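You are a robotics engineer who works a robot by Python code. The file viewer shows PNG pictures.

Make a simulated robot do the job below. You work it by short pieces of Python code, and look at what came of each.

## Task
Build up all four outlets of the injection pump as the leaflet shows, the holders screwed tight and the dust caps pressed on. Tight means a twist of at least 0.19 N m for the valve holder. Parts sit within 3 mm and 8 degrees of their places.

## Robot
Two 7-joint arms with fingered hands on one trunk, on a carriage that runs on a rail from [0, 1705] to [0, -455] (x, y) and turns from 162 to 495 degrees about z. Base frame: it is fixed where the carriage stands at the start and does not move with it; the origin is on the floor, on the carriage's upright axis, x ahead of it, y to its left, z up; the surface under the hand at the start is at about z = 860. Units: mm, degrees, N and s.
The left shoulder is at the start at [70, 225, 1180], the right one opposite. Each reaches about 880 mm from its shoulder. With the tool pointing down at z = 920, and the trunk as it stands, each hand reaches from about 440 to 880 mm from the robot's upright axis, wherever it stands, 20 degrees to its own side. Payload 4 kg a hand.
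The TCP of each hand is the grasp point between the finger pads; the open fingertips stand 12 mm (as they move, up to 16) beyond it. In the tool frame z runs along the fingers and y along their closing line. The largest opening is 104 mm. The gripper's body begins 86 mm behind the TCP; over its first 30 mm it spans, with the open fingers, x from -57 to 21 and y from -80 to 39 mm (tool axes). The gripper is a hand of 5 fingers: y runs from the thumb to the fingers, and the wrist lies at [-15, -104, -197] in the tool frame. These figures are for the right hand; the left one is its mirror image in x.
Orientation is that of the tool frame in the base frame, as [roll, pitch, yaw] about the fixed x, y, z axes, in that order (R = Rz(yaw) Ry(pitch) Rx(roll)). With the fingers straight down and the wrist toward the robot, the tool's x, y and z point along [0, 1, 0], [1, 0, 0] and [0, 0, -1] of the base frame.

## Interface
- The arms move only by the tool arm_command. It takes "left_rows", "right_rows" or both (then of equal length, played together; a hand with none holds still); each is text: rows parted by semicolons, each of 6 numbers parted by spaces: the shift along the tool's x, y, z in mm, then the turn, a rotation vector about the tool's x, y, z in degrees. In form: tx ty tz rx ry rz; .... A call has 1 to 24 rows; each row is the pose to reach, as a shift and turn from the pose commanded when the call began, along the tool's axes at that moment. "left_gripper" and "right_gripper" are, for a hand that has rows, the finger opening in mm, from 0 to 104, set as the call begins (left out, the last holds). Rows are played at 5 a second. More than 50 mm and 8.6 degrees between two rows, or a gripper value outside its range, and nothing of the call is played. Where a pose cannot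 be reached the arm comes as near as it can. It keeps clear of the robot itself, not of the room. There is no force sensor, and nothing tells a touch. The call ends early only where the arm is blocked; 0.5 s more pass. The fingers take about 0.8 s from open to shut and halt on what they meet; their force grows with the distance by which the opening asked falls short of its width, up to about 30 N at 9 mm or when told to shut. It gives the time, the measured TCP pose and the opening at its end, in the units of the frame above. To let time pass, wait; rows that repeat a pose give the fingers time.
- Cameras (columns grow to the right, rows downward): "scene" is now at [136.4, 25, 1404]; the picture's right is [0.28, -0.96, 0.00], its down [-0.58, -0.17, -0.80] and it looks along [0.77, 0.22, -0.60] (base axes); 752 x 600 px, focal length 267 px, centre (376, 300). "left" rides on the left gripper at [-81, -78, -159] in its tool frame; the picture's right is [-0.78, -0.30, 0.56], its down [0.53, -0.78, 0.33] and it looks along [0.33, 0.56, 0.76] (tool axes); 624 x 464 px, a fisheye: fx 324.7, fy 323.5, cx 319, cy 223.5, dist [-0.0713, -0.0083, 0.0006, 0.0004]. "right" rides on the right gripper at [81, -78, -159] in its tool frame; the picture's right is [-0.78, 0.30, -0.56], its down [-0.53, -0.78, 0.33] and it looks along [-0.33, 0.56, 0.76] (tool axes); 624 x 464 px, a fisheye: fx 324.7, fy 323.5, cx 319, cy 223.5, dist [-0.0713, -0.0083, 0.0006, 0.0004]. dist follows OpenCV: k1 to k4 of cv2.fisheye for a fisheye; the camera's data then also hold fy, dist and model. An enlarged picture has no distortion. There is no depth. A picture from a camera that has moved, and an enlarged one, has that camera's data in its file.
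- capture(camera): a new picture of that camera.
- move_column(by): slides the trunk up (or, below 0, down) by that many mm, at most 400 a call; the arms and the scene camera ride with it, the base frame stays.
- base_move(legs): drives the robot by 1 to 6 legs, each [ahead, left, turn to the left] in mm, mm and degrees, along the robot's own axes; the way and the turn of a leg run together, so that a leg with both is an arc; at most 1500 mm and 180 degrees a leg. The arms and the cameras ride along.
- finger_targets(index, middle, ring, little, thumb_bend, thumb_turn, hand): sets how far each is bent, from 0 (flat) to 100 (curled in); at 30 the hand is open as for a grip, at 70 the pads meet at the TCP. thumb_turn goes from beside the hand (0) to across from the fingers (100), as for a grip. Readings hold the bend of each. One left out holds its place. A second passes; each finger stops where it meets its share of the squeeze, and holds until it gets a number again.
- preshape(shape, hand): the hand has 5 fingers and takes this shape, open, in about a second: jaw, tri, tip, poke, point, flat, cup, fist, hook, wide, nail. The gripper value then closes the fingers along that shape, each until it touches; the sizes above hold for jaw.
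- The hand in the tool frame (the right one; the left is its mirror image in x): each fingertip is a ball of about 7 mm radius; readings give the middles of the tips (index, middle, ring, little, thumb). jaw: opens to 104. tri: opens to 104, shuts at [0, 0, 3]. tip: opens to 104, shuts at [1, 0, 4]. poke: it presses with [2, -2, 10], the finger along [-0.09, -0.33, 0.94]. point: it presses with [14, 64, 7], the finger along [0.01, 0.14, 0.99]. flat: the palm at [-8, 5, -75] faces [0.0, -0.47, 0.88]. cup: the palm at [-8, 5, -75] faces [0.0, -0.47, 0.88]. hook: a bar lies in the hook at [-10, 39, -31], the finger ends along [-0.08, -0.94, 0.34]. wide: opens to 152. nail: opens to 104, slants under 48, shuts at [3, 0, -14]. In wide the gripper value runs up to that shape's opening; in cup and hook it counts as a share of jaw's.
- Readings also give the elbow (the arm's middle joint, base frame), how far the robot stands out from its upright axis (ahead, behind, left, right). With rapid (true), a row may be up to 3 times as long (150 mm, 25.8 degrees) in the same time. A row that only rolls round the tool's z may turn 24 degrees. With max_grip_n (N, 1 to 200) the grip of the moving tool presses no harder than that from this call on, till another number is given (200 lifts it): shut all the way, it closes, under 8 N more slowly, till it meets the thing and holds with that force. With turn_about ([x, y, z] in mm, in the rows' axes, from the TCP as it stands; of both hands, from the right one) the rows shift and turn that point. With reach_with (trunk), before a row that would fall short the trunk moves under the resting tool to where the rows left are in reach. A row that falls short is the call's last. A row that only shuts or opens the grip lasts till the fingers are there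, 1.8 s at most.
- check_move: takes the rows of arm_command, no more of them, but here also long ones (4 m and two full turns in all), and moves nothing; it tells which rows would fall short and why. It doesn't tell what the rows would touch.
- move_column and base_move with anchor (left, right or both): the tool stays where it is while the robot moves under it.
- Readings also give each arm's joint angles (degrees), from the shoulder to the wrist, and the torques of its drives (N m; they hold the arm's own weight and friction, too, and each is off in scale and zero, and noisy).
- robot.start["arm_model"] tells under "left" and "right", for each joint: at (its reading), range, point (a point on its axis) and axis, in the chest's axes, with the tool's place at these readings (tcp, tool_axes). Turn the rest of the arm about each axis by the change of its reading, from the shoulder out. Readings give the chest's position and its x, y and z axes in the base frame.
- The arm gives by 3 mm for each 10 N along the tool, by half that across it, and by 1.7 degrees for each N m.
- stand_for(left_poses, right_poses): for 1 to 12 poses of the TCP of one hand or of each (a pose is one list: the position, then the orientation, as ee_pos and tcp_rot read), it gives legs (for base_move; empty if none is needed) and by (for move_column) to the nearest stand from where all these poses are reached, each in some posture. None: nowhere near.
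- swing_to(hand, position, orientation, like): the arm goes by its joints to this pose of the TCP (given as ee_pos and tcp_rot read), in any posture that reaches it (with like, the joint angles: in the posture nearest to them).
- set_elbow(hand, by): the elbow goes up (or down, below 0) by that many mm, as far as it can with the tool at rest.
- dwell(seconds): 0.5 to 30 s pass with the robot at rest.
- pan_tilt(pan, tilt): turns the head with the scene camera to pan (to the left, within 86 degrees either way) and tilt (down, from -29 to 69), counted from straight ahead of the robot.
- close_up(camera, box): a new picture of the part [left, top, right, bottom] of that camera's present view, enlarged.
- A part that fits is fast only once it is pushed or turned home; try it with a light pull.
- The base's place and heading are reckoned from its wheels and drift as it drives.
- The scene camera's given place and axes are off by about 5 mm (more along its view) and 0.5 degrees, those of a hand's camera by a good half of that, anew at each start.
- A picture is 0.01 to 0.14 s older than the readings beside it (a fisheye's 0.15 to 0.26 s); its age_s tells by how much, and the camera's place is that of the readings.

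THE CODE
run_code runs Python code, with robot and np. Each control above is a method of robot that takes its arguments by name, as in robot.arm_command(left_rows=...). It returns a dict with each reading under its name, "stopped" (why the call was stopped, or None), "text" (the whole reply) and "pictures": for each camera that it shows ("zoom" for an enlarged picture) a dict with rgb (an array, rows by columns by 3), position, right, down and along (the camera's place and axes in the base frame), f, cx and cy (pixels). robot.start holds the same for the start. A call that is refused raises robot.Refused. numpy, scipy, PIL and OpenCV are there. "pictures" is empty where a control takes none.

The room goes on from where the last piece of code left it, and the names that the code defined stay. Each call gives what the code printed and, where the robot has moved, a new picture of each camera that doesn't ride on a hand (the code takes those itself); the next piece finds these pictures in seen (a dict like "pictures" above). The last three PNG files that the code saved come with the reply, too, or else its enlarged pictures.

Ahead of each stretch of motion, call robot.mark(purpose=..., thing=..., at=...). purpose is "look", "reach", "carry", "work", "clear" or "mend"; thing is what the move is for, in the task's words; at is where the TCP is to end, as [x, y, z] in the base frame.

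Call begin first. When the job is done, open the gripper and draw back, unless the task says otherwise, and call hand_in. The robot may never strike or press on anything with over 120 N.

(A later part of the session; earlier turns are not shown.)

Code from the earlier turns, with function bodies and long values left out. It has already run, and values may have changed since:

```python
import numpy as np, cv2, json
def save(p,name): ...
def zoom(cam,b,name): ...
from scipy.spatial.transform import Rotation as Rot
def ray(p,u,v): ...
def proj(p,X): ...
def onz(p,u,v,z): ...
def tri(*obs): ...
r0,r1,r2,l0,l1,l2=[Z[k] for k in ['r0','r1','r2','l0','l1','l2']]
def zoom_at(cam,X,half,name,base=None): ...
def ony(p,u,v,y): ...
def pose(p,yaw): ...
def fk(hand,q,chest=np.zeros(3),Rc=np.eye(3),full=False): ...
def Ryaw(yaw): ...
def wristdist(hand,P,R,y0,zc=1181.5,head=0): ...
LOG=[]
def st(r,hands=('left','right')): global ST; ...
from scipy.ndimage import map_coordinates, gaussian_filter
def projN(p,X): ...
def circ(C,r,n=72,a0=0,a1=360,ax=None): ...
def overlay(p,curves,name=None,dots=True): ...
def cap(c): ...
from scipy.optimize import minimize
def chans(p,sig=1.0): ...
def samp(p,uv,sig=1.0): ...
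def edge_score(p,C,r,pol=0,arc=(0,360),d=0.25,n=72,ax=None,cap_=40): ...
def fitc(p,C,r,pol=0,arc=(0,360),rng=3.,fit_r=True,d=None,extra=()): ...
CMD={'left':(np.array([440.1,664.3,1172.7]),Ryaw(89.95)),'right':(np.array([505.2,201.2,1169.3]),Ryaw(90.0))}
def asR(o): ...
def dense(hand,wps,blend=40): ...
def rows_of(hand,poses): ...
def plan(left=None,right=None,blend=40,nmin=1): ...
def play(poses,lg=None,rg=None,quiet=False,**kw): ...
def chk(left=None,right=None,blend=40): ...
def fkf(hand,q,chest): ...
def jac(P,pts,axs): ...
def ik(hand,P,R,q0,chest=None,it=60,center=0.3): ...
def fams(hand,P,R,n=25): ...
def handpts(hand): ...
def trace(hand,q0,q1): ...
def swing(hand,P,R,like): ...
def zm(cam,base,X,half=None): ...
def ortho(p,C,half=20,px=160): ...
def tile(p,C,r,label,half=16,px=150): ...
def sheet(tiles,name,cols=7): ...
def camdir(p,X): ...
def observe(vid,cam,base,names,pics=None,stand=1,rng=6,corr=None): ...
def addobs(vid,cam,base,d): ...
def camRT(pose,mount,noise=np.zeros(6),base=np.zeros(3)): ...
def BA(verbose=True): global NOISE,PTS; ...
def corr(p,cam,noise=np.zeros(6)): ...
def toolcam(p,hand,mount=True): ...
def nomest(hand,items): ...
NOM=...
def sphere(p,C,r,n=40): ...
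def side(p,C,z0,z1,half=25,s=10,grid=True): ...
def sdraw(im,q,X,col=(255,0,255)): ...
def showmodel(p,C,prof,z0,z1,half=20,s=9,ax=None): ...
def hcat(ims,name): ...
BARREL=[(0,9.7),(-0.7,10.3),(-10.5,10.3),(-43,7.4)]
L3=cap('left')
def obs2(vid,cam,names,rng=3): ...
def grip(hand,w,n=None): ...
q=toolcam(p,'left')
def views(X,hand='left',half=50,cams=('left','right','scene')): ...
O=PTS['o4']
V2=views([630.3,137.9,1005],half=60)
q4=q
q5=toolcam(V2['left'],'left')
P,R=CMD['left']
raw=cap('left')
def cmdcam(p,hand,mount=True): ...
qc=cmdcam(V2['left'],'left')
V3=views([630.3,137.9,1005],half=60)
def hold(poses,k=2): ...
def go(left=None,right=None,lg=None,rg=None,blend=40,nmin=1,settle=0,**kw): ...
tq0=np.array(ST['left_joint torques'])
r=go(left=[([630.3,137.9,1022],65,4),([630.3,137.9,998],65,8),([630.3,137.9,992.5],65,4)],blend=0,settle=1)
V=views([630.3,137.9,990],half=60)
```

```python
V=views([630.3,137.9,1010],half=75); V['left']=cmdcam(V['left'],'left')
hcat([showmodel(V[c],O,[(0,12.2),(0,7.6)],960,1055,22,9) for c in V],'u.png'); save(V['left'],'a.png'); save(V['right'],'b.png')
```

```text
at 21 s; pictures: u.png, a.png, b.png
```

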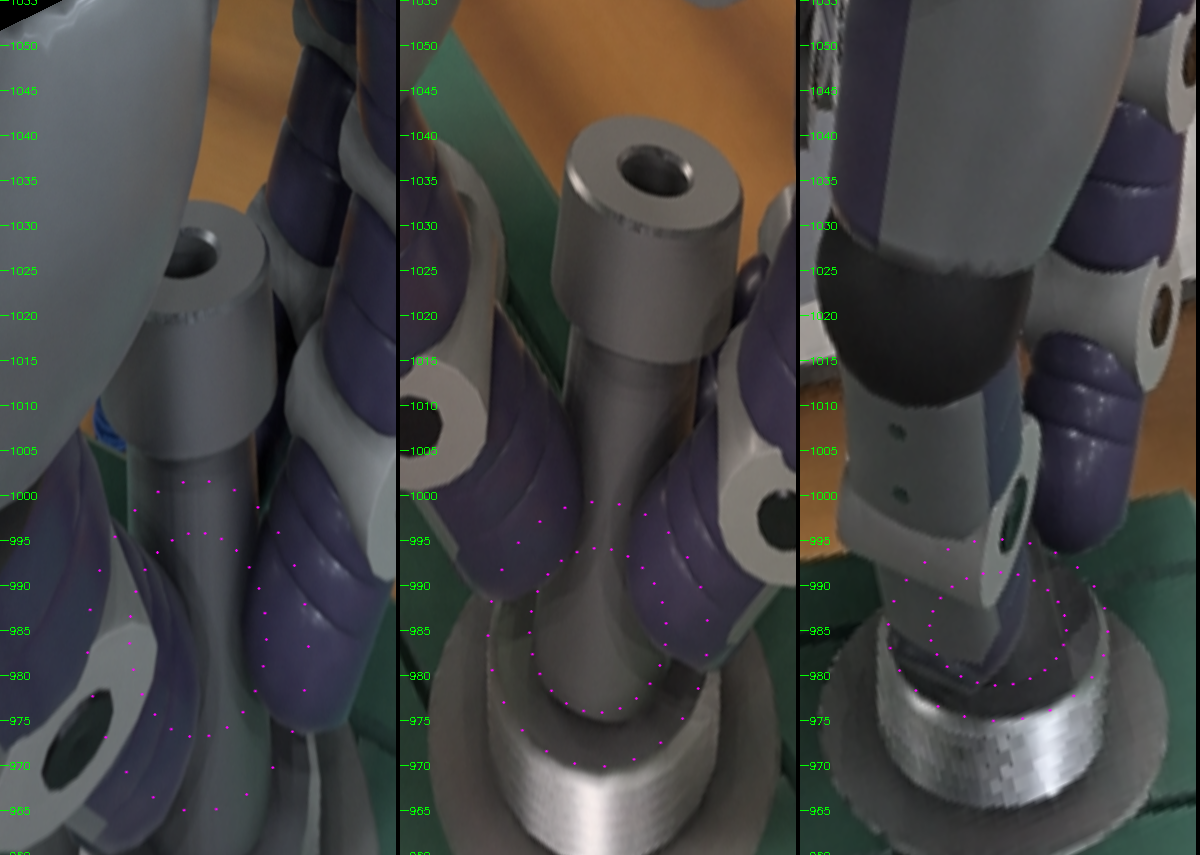

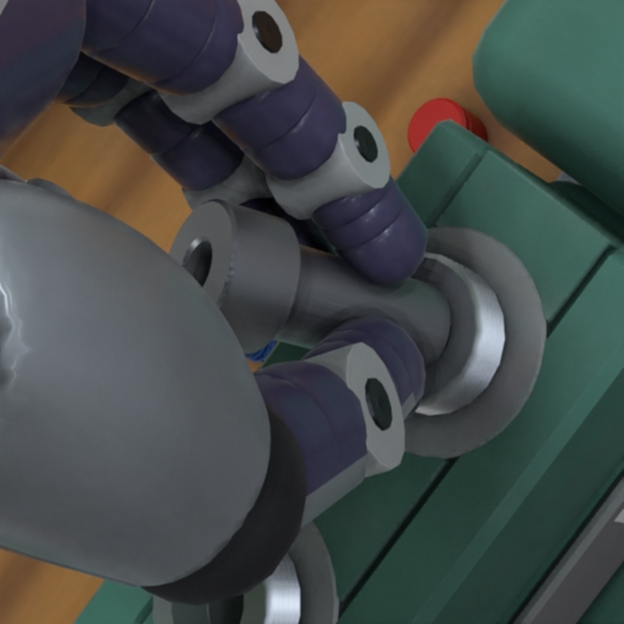

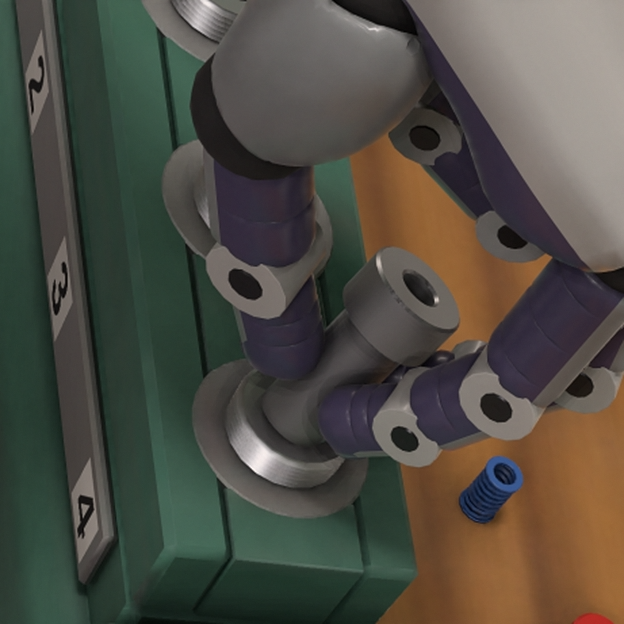

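```python
Vl=corr({**V['left'],**{k:cap('left')[k] for k in('position','right','down','along')}},'left')
top,e=tri((Vl,196,261),(V['right'],421,287)); print(top,e)
d=top-O; print(d,np.linalg.norm(d),np.degrees(np.arccos(d[2]/np.linalg.norm(d))),np.degrees(np.arctan2(d[1],d[0])))
ax=d/np.linalg.norm(d)
ims=[overlay(p,[circ(top,9.7,ax=ax),circ(top,4.2,ax=ax),circ(top-10.5*ax,10.3,ax=ax),circ(top-43*ax,7.4,ax=ax),circ(O,7.6)]) for p in (Vl,V['right'])]
hcat(ims,'u.png')
print(ST['left_joint torques'],tq0)
def wrench(hand,r,r0):
    p,R,pts,axs=fkf(hand,r[hand+'_joint angles'],np.array(r['chest position'])); J=jac(p,pts,axs); J[:3]/=1000
    dt=np.array(r[hand+'_joint torques'])-np.array(r0[hand+'_joint torques'])
    return np.linalg.lstsq(J[:3].T,dt,rcond=None)[0]
print(wrench('left',LOG[-1],LOG[-2]))
```

```text
[ 642.2  144.6 1022.8] [1.0, 1.0]
[11.92393215  6.65162794 37.58116984] 39.98460502094094 19.966742997832128 29.154458743986915
[19.29, -2.65, 4.18, 2.32, 0.57, -0.06, -0.11] [28.09  0.    9.25  1.53 -0.64  0.73 -0.06]
[ -2.93026422  -3.96885439 -14.23849989]
at 21 s; pictures: u.png
```

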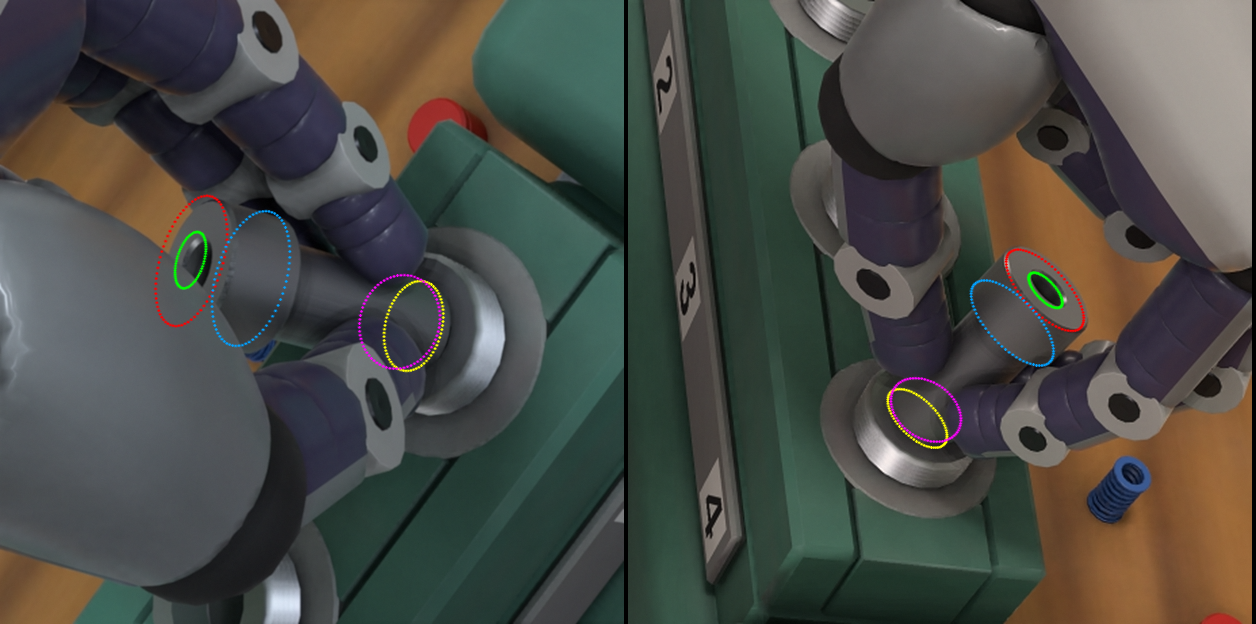

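```python
def recenter(p,O,az=None,rng=3,bore=True):
    """shift the camera so that the outlet's flange and boss lie where the map has them"""
    d=p['position']-O; az=np.degrees(np.arctan2(d[1],d[0])) if az is None else az
    ex=[(9.5,12.2,0,(az-45,az+45))]
    C,_,s=fitc(p,O-[0,0,9.5],19,-1,arc=(az-75,az+75),rng=rng,fit_r=False,extra=ex)
    q=dict(p); q['position']=p['position']-(C-(O-[0,0,9.5])); return q,(C-O)[:2].round(2),round(s,1)
Vl2,e1,s1_=recenter(Vl,O); Vr2,e2,s2_=recenter(V['right'],O); print(e1,s1_,e2,s2_)
top,e=tri((Vl2,196,261),(Vr2,421,287)); print(top,e)
def sc(v):
    t=v[:3]; a=np.array([v[3],v[4],1.]); a/=np.linalg.norm(a); s=0
    for p,arc in ((Vr2,(0,360)),(Vl2,(-120,-10))):
        s+=edge_score(p,t,9.9,0,arc,0.3,ax=a)+edge_score(p,t,4.3,0,arc,0.3,ax=a)
    s+=edge_score(Vr2,t-10.3*a,10.3,0,(180,300),0.3,ax=a)+edge_score(Vl2,t-10.3*a,10.3,0,(170,260),0.3,ax=a)
    return -s
x0=np.array([*top,0.28,0.16]); o=minimize(sc,x0,method='Nelder-Mead',options=dict(initial_simplex=np.vstack([x0,x0+np.diag([.5,.5,.5,.04,.04])])))
top=o.x[:3]; ax=np.array([o.x[3],o.x[4],1.]); ax/=np.linalg.norm(ax)
print(top,np.degrees(np.arccos(ax[2])),np.degrees(np.arctan2(ax[1],ax[0])),'bottom',(top-44*ax-O).round(1))
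d=top-O; print(np.linalg.norm(d),np.degrees(np.arccos(d[2]/np.linalg.norm(d))),np.degrees(np.arctan2(d[1],d[0])))
hcat([overlay(p,[circ(top,9.9,ax=ax),circ(top,4.3,ax=ax),circ(top-10.3*ax,10.3,ax=ax),circ(top-43*ax,7.4,ax=ax),circ(O,7.6),circ(O-[0,0,9.5],19)]) for p in (Vl2,Vr2)],'u.png')
```

```text
[-2.73 -0.61] 7.3 [-0.28 -1.32] 7.5
[ 641.2  143.7 1026.3] [0.3, 0.3]
[ 642.03715182  145.06290013 1022.83969118] 23.205341121827736 46.863035549294835 bottom [-0.1 -5.5 -2.8]
40.05332432407142 20.070782253789584 31.17062954830572
at 21 s; pictures: u.png
```

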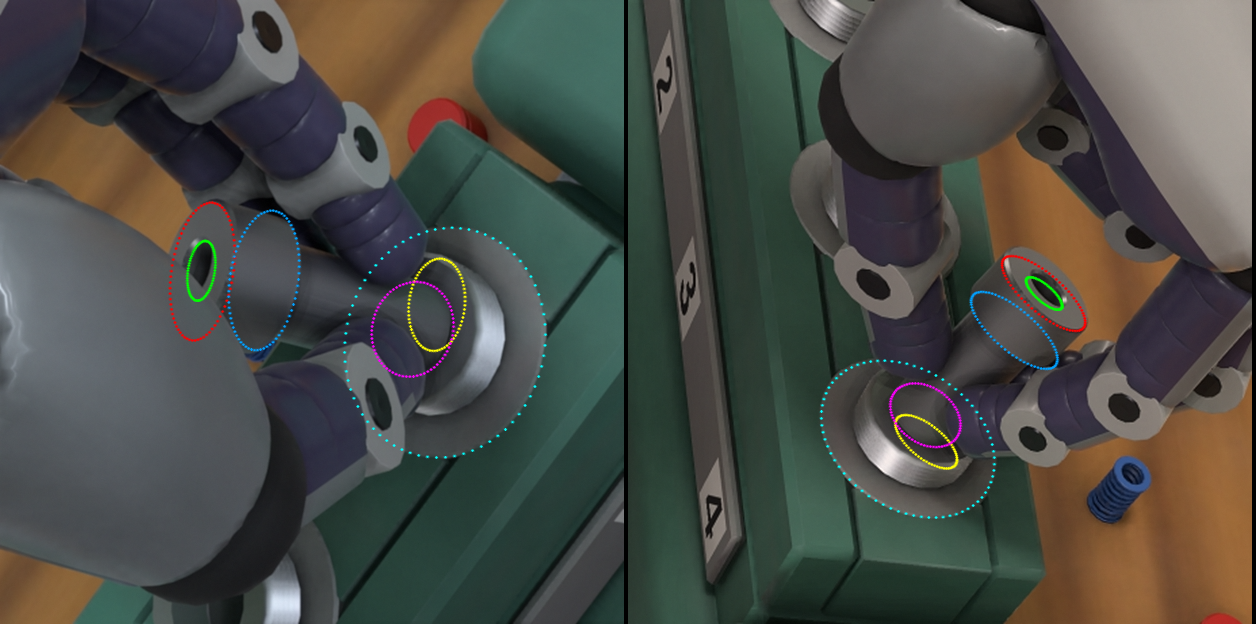

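```python
def about(P,R,pivot,rv):
    Q=Rot.from_rotvec(np.radians(rv)).as_matrix(); return pivot+Q@(P-pivot),Q@R
a=np.array([10.9,5.8,40.6]); a/=np.linalg.norm(a)
rv=np.cross(a,[0,0,1.]); rv=rv/np.linalg.norm(rv)*np.degrees(np.arccos(a[2])); print(rv)
Pa=np.array([631.6,137.9,997.5]); Ra=CMD['left'][1]
poses=[(Pa,Ra)]+[about(Pa,Ra,O,rv*t) for t in (0.1,0.28,0.46,0.64,0.8,0.93,1,1,1)]
print(robot.check_move(left_rows=rows_of('left',poses))['text'])
Pn,Rn_=poses[-1]; print('wrist',Pn+Rn_@[15,-104,-197],'camera',Pn+Rn_@[-81,-78,-159],'heel',Pn+Rn_@[15,-69,-105])
```

```text
[  7.945915   -14.93284025   0.        ]
every row is in reach
left fingertips at the last pose, as now bent (base frame): [[632.0, 126.0, 995.0], [643.0, 139.0, 998.0], [617.0, 152.0, 1065.0], [620.0, 162.0, 1072.0], [618.0, 143.0, 994.0]]
wrist [ 491.81586529  167.8477497  1171.06232291] camera [ 486.9006833    76.28849233 1116.94445733] heel [ 546.36338665  165.20245394 1089.16867038]
at 21 s; pictures: scene
```

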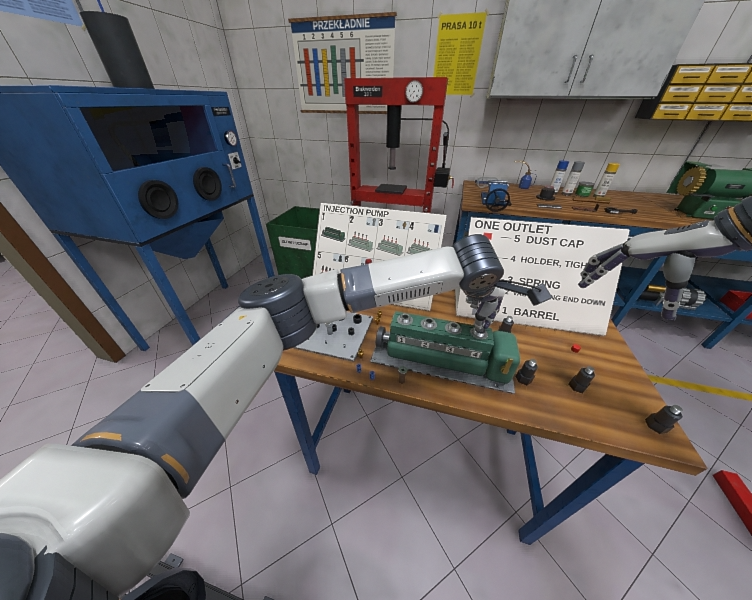

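```python
robot.mark(purpose='mend',thing='barrel jammed askew in outlet 4: stand it upright',at=[float(x) for x in Pn])
r=play({'left':poses}); print(r['left_fingertips'])
def look3(O,z0,z1,prof=((0,12.2),(0,7.6)),hand='left',half=70,name='u.png',w=22,s=9,cams=('left','right','scene')):
    global V
    V=views(np.array([O[0],O[1],(z0+z1)/2]),hand,half,cams)
    hcat([showmodel(V[c],O,prof,z0,z1,w,s) for c in V],name)
look3(O,960,1050); save(V['right'],'b.png')
print(wrench('left',LOG[-1],LOG[-3]))
```

```text
t 23.3 stopped None chest [-0.2, 220.2, 1179.4]
left [628.4, 136.7, 998.2] [169.4, -13.5, 66.2] w 11.3 q [83.5, 8.7, -83.4, 87.6, 37.9, -76.2, 52.2] elb [404.9, 476.4, 1141.8]
  left cmd [628.4 136.2 997.3] read-cmd [-0.   0.5  0.9] [-0.04 -0.23 -0.08] w 11.3 rows 10
[[-7.7, 7.3, 3.7], [8.8, 9.8, 3.3], [25.3, -4.7, -66.2], [37.7, -6.2, -69.7], [-1.0, -12.9, 1.6]]
[ 4.23434847 -1.99708302 -2.25758123]
at 23 s; pictures: scene, u.png, b.png
```

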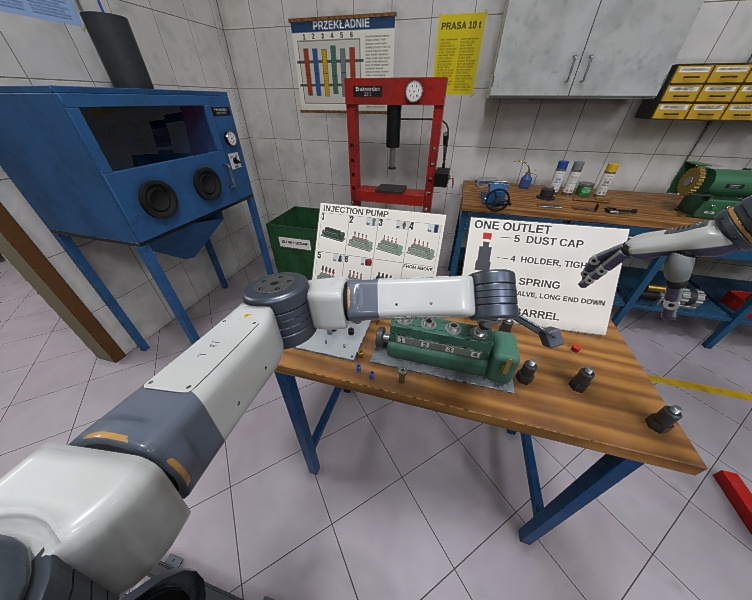

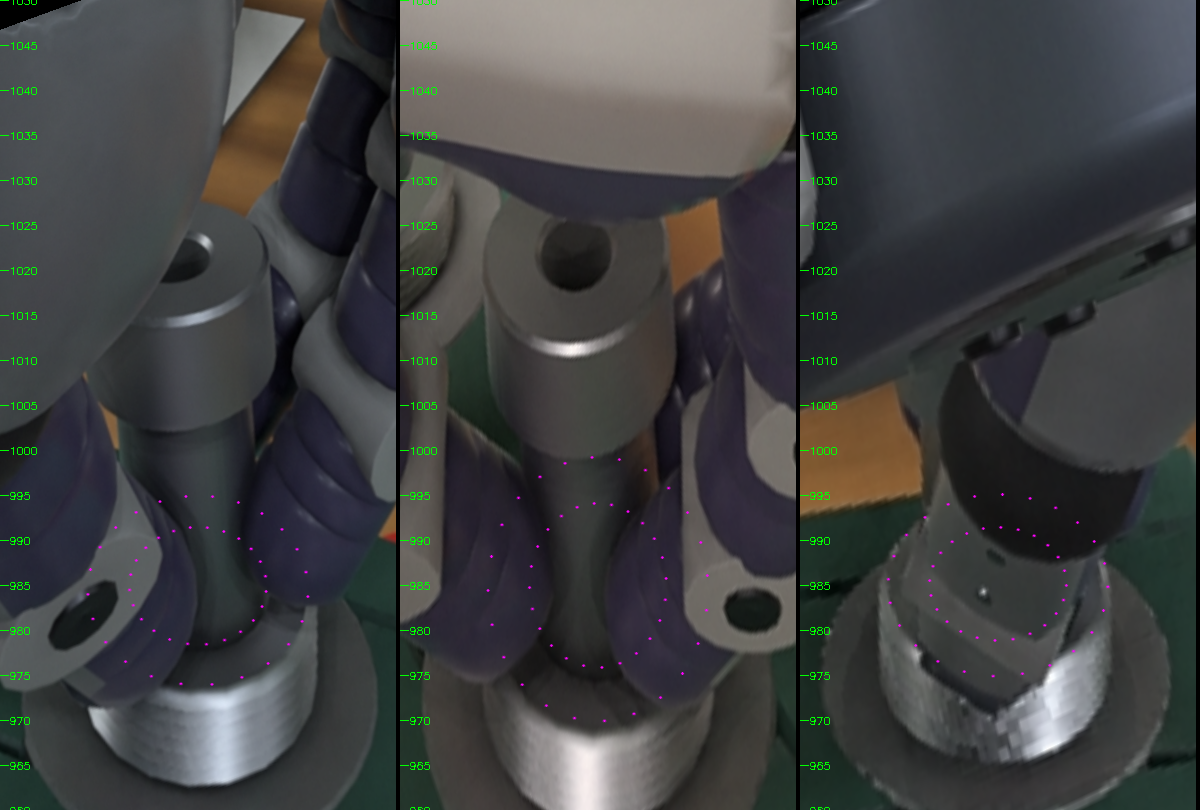

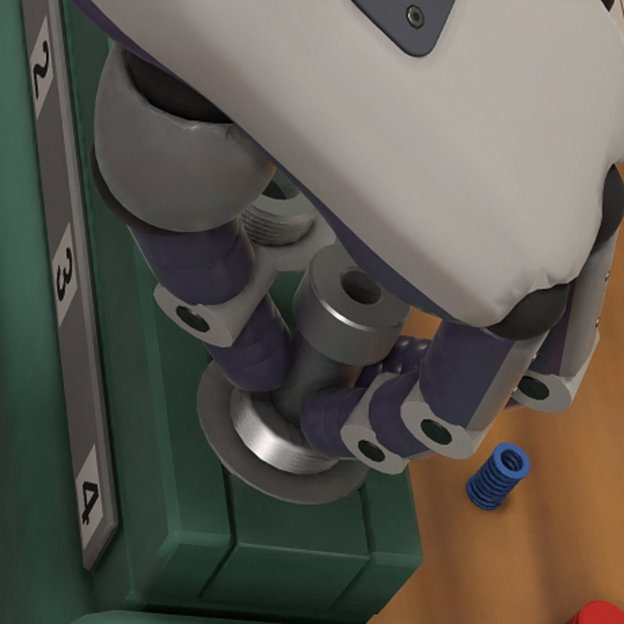

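```python
a=np.array([-1.55,2.39,39.]); a/=np.linalg.norm(a)
rv=np.cross(a,[0,0,1.]); rv=rv/np.linalg.norm(rv)*np.degrees(np.arccos(a[2])); print(rv)
Pa,Ra=CMD['left']
poses=[]
for t,dz in ((0.5,0),(1,0.3),(1,1.2),(1,2),(1,2),(1,2)):
    P,R=about(Pa,Ra,O-[0,0,3],rv*t); poses.append((P-[0,0,dz],R))
r=play({'left':poses}); print(r['left_fingertips'])
look3(O,960,1050,cams=('left','right'))
```

```text
[ 3.50497867  2.27310332 -0.        ]
t 24.6 stopped None chest [-1.1, 221.1, 1178.6]
left [628.7, 134.7, 996.4] [173.1, -15.4, 65.2] w 10.3 q [85.4, 6.5, -84.3, 84.0, 42.0, -77.7, 49.3] elb [410.6, 464.1, 1151.7]
  left cmd [629.   135.28 995.23] read-cmd [-0.3 -0.6  1.2] [-0.34 -0.01 -0.15] w 10.3 rows 6
[[-7.7, 7.3, 3.7], [8.8, 9.8, 3.3], [25.3, -4.7, -66.2], [37.7, -6.2, -69.7], [-1.0, -12.9, 1.6]]
at 25 s; pictures: scene, u.png
```

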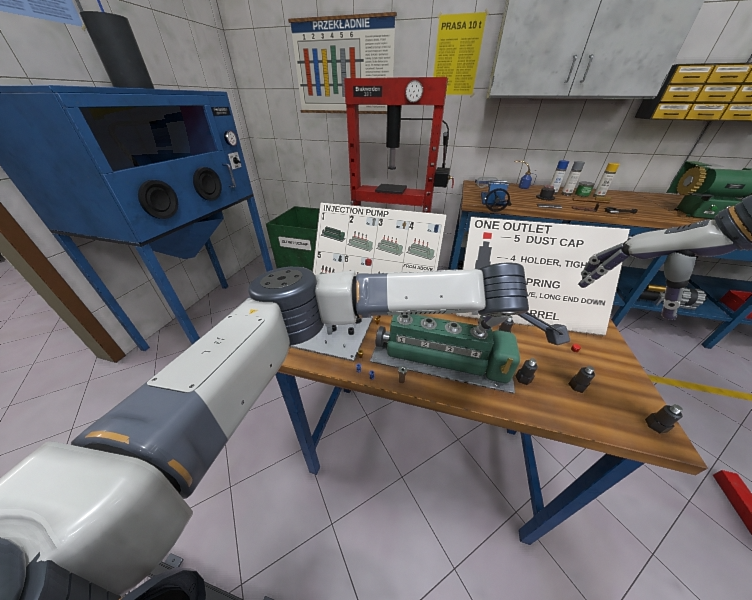

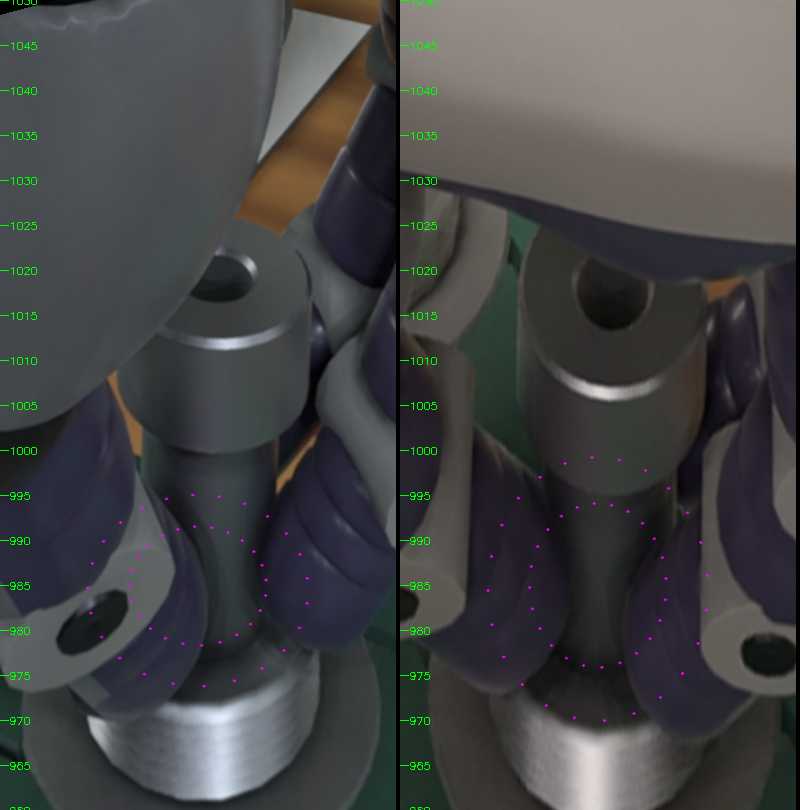

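```python
r=play({'left':[CMD['left']]*3},lg=30); print(r['left_fingertips'])
look3(O,960,1050,prof=((0,12.2),(10.5,9.8),(10.5,3.8)),cams=('left','right'))
```

```text
t 26.3 stopped None chest [0.2, 220.5, 1178.2]
left [629.4, 135.5, 994.0] [173.2, -15.4, 65.1] w 31.7 q [85.3, 6.5, -84.5, 84.0, 41.9, -77.6, 49.3] elb [406.8, 466.4, 1152.3]
  left cmd [629.   135.28 995.23] read-cmd [ 0.4  0.2 -1.2] [-0.3   0.07 -0.23] w 31.7 rows 3
[[-8.8, 21.9, 4.0], [10.1, 22.5, 4.6], [25.0, -7.2, -55.7], [37.7, -8.1, -61.7], [-1.1, -23.1, 2.6]]
at 26 s; pictures: scene, u.png
```

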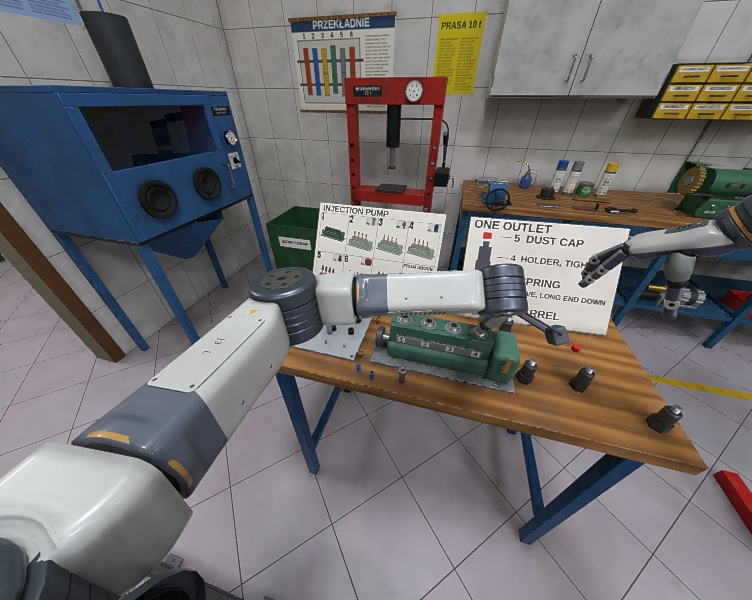

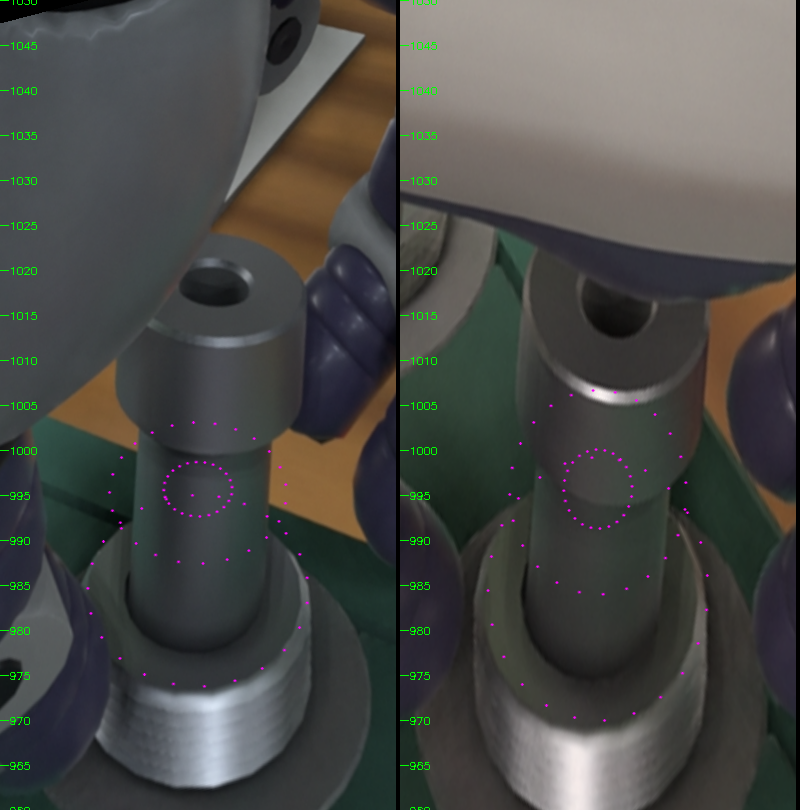

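```python
def enh(im,g=0.5,k=1.0): return (255*np.clip(k*(np.asarray(im,float)/255),0,1)**g).astype(np.uint8)
ims=[]
ims.append(enh(ortho(corr(L3,'left'),PTS['o2'],12,400),0.6,2.5))
p=corr(zm('right',corr(cap('right'),'right'),PTS['o1'],30),'right'); ims.append(enh(ortho(p,PTS['o1'],12,400),0.6,2.5))
ims.append(enh(ortho(corr(l0,'left'),PTS['o2'],12,400),0.6,2.5))
ims.append(enh(ortho(corr(a_ if False else r1,'right'),PTS['o3'],12,400),0.6,2.5))
sheet(ims,'u.png',2)
```

```text
at 26 s; pictures: u.png
```

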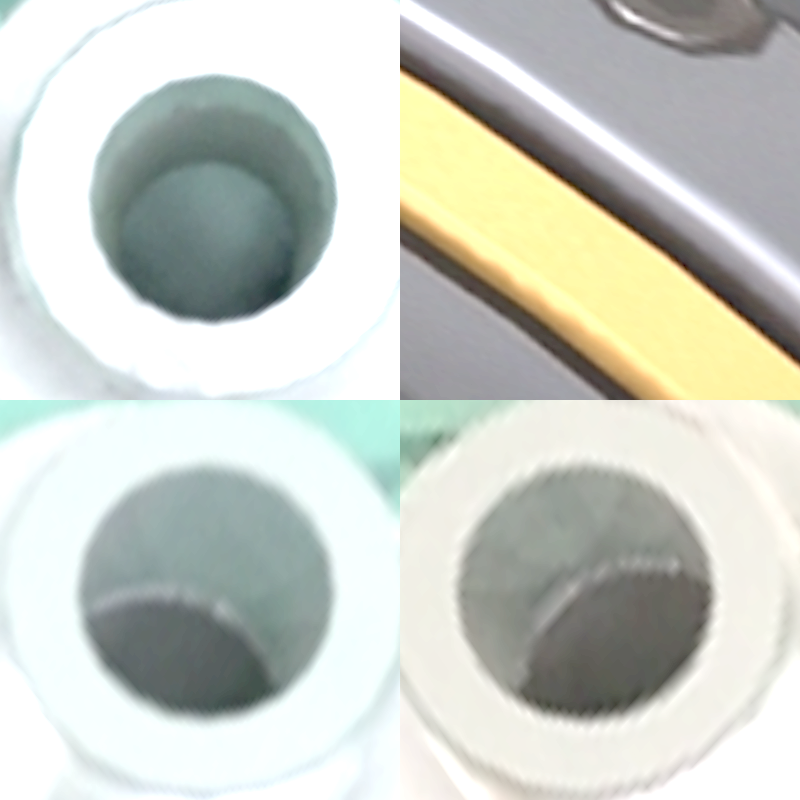

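```python
robot.mark(purpose='mend',thing='barrel in outlet 4: grip its head again',at=[630.3,137.9,1017.5])
r=go(left=[([630.3,137.9,1017.5],65,20)],lg=36,nmin=7)
r=grip('left',0,15)
look3(O,960,1040)
```

```text
t 28.2 stopped None chest [0.2, 220.5, 1178.2]
left [630.4, 137.1, 1016.4] [-179.9, 0.1, 65.0] w 36.7 q [84.0, 8.9, -75.0, 78.8, 56.1, -75.2, 43.8] elb [410.0, 479.4, 1147.8]
  left cmd [ 630.3  137.9 1017.5] read-cmd [ 0.1 -0.8 -1.1] [-0.05  0.13 -0.  ] w 36.7 rows 7
t 30.4 stopped None chest [0.2, 220.5, 1178.2]
  left cmd [ 630.3  137.9 1017.5] read-cmd [-0.1 -0.8 -0.7] [ 0.04  0.09 -0.  ] w 0.0 rows 1
[[-8.2, 2.9, 3.9], [7.8, 3.1, 4.7], [25.0, -7.2, -55.7], [35.4, -8.2, -62.0], [0.4, -6.1, 3.0]] [70.0, 71.0, 95.0, 96.0, 70.0, 100.0]
at 30 s; pictures: scene, u.png
```

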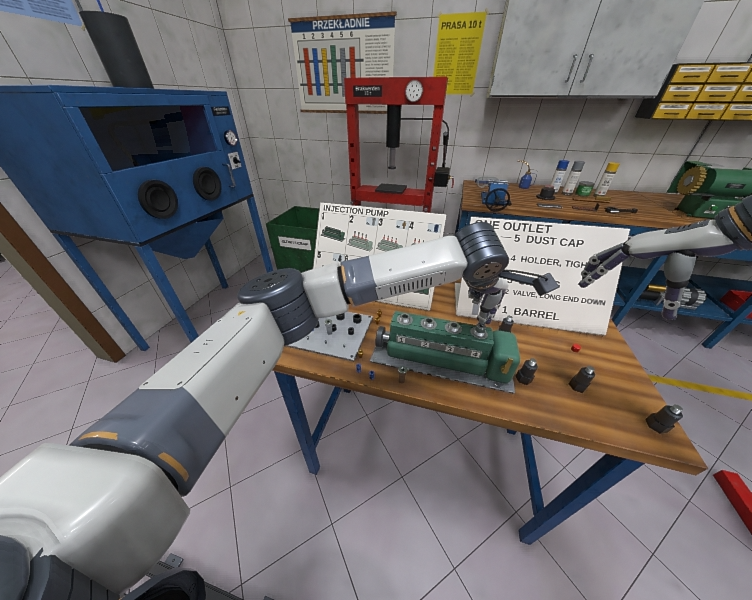

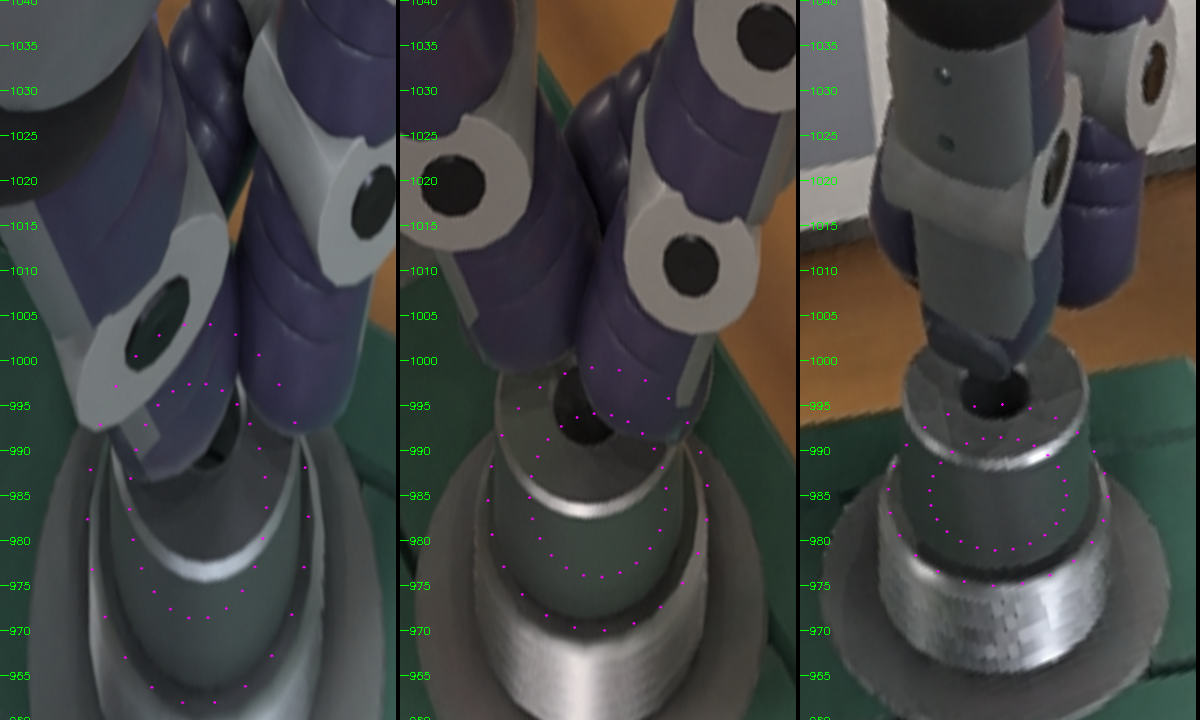

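```python
B=PTS['bF']
robot.mark(purpose='reach',thing='barrel in front of the pump',at=[B[0],B[1],902.5])
r=go(left=[([628,145,1035],66,25),([540,280,1030],80),([B[0],B[1],945],80,35),([B[0],B[1],902.5],80,14)],lg=40,blend=[15,50,20],settle=1)
def inhand(hand,zt,rr,pol=1,half=60,prof=(),name='a.png',rng=3,arc=(0,360),c0=(0,0)):
    base=cap(hand); q=toolcam(zm(hand,toolcam(base,hand),[0,0,10],half),hand)
    C,r_,s=fitc(q,[c0[0],c0[1],zt],rr,pol,rng=rng,arc=arc); print('tool xy',C.round(2),round(r_,2),round(s,1))
    if name: overlay(q,[circ(C,r_,24)]+[circ(C-[0,0,dz],r2,36) for dz,r2 in prof],name)
    return C,q
C,q=inhand('left',-1.5,3.9,prof=BARREL)
```

```text
t 33.5 stopped None chest [0.0, 220.6, 1178.5]
left [536.6, 293.5, 902.7] [179.9, 0.2, 80.0] w 38.6 q [70.0, 36.7, -80.9, 114.2, 40.0, -78.5, 68.3] elb [338.4, 631.7, 1083.9]
  left cmd [536.23 293.55 902.5 ] read-cmd [ 0.4 -0.1  0.2] [-0.21 -0.06  0.  ] w 38.6 rows 13
tool xy [-0.81 -1.2  -1.5 ] 3.92 4.2
at 34 s; pictures: scene, a.png
```

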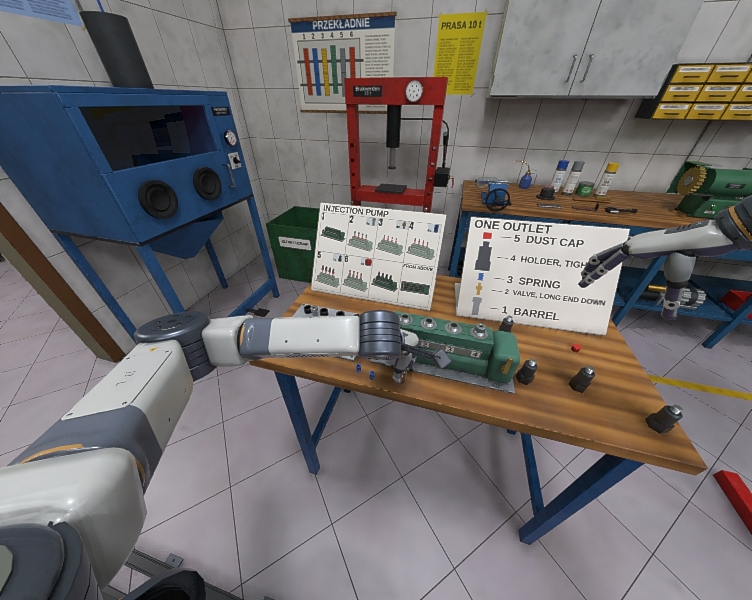

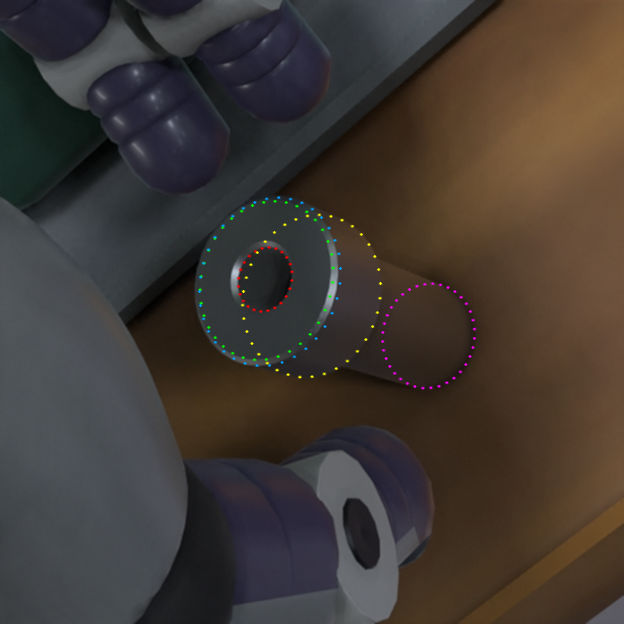

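```python
def lat(p,O,z0,z1,r,rng=3.,dr=0.5,side_=0):
    im,q=side(p,O,z0,z1,r+rng+3,10,grid=False); f=gaussian_filter(im.astype(float),(0,1.2,0))
    g=np.linalg.norm(np.gradient(f,axis=1),axis=2); g=np.sqrt(g+0.3).mean(0)
    a=(np.arange(len(g))+.5)/10-q['half']
    cs=np.arange(-rng,rng,0.02); best=(-1,0,0)
    for rr in np.arange(r-dr,r+dr+1e-6,0.05):
        s=(side_<=0)*np.interp(cs-rr,a,g)+(side_>=0)*np.interp(cs+rr,a,g); i=s.argmax()
        if s[i]>best[0]: best=(s[i],cs[i],rr)
    return best[1],best[2],q['e'][:2]
def solve(es,ds,w=None):
    A=np.array(es); w=np.ones(len(ds)) if w is None else np.array(w)
    x=np.linalg.lstsq(A*w[:,None],np.array(ds)*w,rcond=None)[0]; return x,(A@x-np.array(ds))
def offs(O,ref,part,cams=None):
    es=[];ds=[]
    for c in cams or V:
        a0,r0_,e=lat(V[c],O,*ref); a1,r1_,_=lat(V[c],O,*part); es.append(e); ds.append(a1-a0)
        print(f'  {c}: ref {a0:.2f} r {r0_:.2f} | part {a1:.2f} r {r1_:.2f} | diff {a1-a0:.2f} e {e.round(2)}')
    x,res_=solve(es,ds); print('  part minus ref',x.round(2),'res',res_.round(2)); return x
r=grip('left',0,12)
C,q=inhand('left',-1.5,3.9,prof=BARREL)
O=PTS['o3']
robot.mark(purpose='carry',thing='barrel to outlet 3',at=[O[0],O[1],1032])
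r=go(left=[([B[0],B[1],1050],80,35),([O[0],O[1],1050],80),([O[0],O[1],1032],80,12)],blend=[45,14],settle=2)
look3(O,960,1045,half=60)
x=offs(O,(977,984,12.6),(993,999,7.4))
```

```text
t 35.3 stopped None chest [0.2, 220.5, 1178.5]
  left cmd [536.23 293.55 902.5 ] read-cmd [ 0.7  0.  -0.3] [-0.2   0.03 -0.  ] w 11.7 rows 1
[[-8.8, 10.9, 4.8], [8.5, 11.9, 3.6], [24.9, -6.8, -60.6], [35.3, -6.8, -66.1], [-1.8, -16.8, 2.2]] [66.0, 66.0, 98.0, 99.0, 64.0, 100.0]
tool xy [-0.99 -1.15 -1.5 ] 3.94 4.2
t 37.9 stopped None chest [-0.3, 222.4, 1175.9]
left [630.2, 197.0, 1031.1] [179.9, -0.1, 80.0] w 11.8 q [85.6, 14.9, -75.0, 85.7, 53.0, -83.8, 57.5] elb [402.8, 512.3, 1158.8]
  left cmd [ 630.14  195.77 1032.  ] read-cmd [ 0.1  1.2 -0.9] [ 0.08 -0.12 -0.  ] w 11.8 rows 12
  left: ref -0.56 r 13.10 | part -0.26 r 6.90 | diff 0.30 e [ 0.6 -0.8]
  right: ref -0.80 r 12.85 | part -1.06 r 7.50 | diff -0.26 e [ 0.89 -0.46]
  scene: ref -0.90 r 12.45 | part -0.60 r 7.45 | diff 0.30 e [-0.11 -0.99]
  part minus ref [-0.32 -0.36] res [-0.2   0.14  0.09]
at 38 s; pictures: scene, a.png, u.png
```

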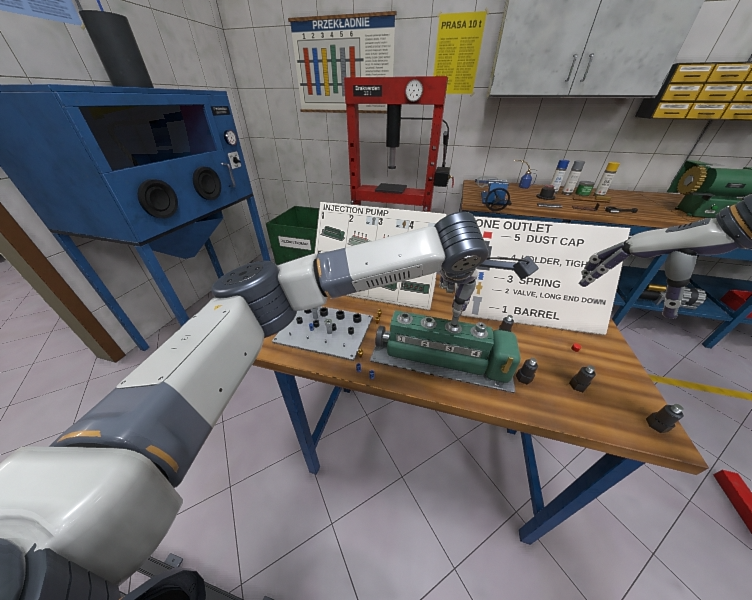

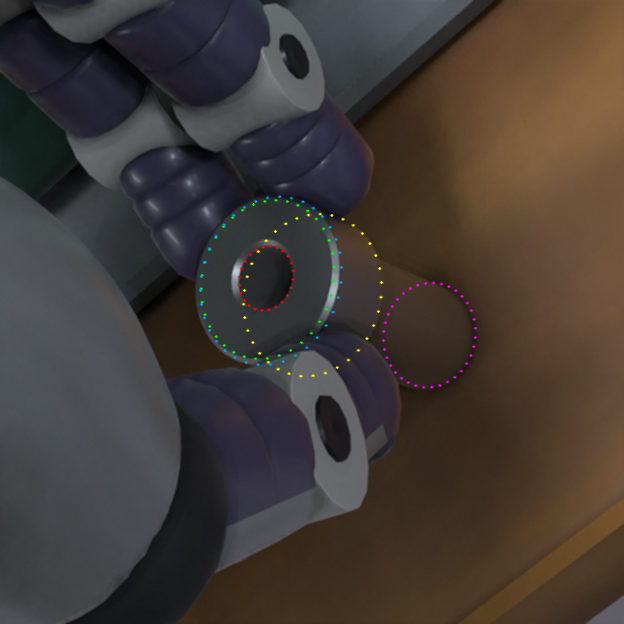

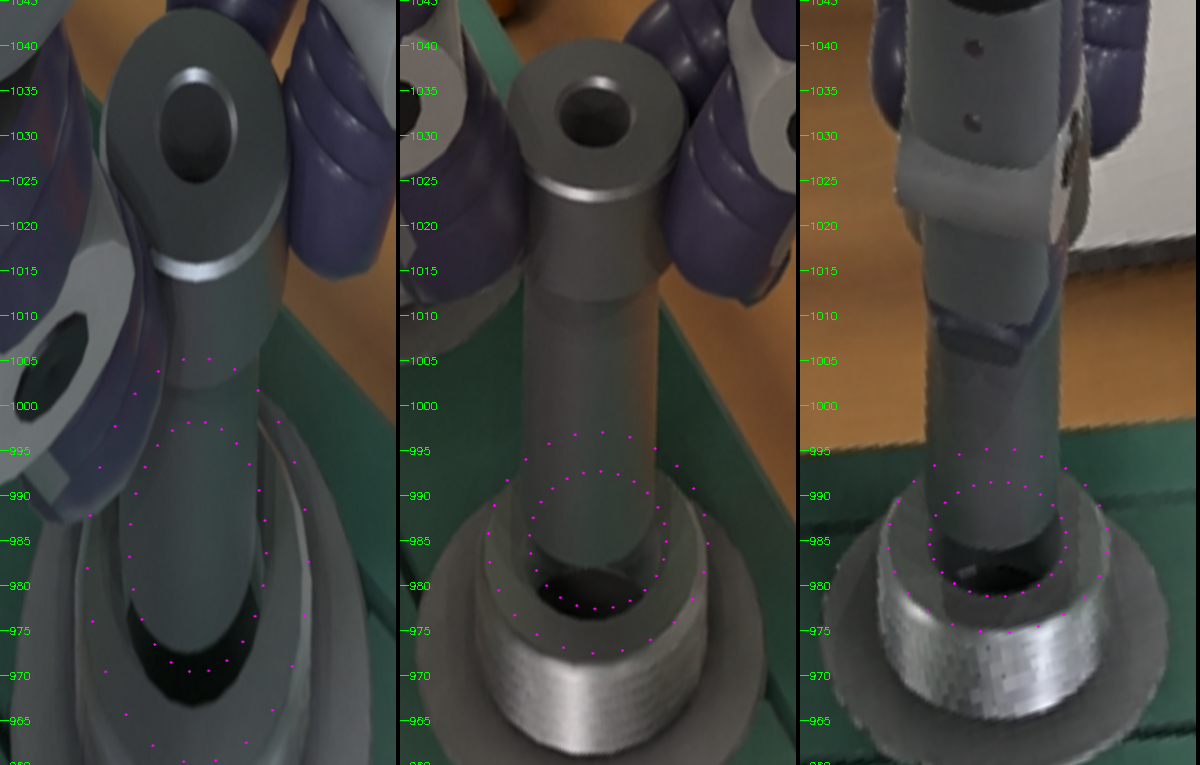

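```python
def rel(hand,d): return CMD[hand][0]+np.array(d,float)
def steps(hand,ds,settle=1,**kw):
    P,R=CMD[hand]; return play(hold({hand:[(P+np.array(d,float),R) for d in ds]},settle),**kw)
C0,_=inhand('left',-1.5,3.9,name=None)
r=steps('left',[[.45,.2,-1.5],[.45,.2,-3.5],[.45,.2,-5.5],[.45,.2,-8]],2)
C,q=inhand('left',-1.5,3.9,name=None)
look3(O,960,1045,half=60); print(wrench('left',LOG[-1],LOG[-2]))
```

```text
tool xy [-0.96 -0.96 -1.5 ] 3.94 4.6
t 39.2 stopped None chest [-0.2, 222.5, 1175.9]
left [630.6, 195.8, 1024.6] [179.9, -0.1, 80.1] w 11.9 q [84.9, 15.0, -75.3, 85.8, 52.4, -83.3, 57.8] elb [403.2, 514.0, 1151.9]
  left cmd [ 630.59  195.97 1024.  ] read-cmd [ 0.  -0.2  0.6] [ 0.08 -0.12  0.1 ] w 11.9 rows 6
tool xy [-0.61 -0.78 -1.5 ] 3.91 4.6
[-0.45431127  0.55415449  0.88026411]
at 39 s; pictures: scene, u.png
```

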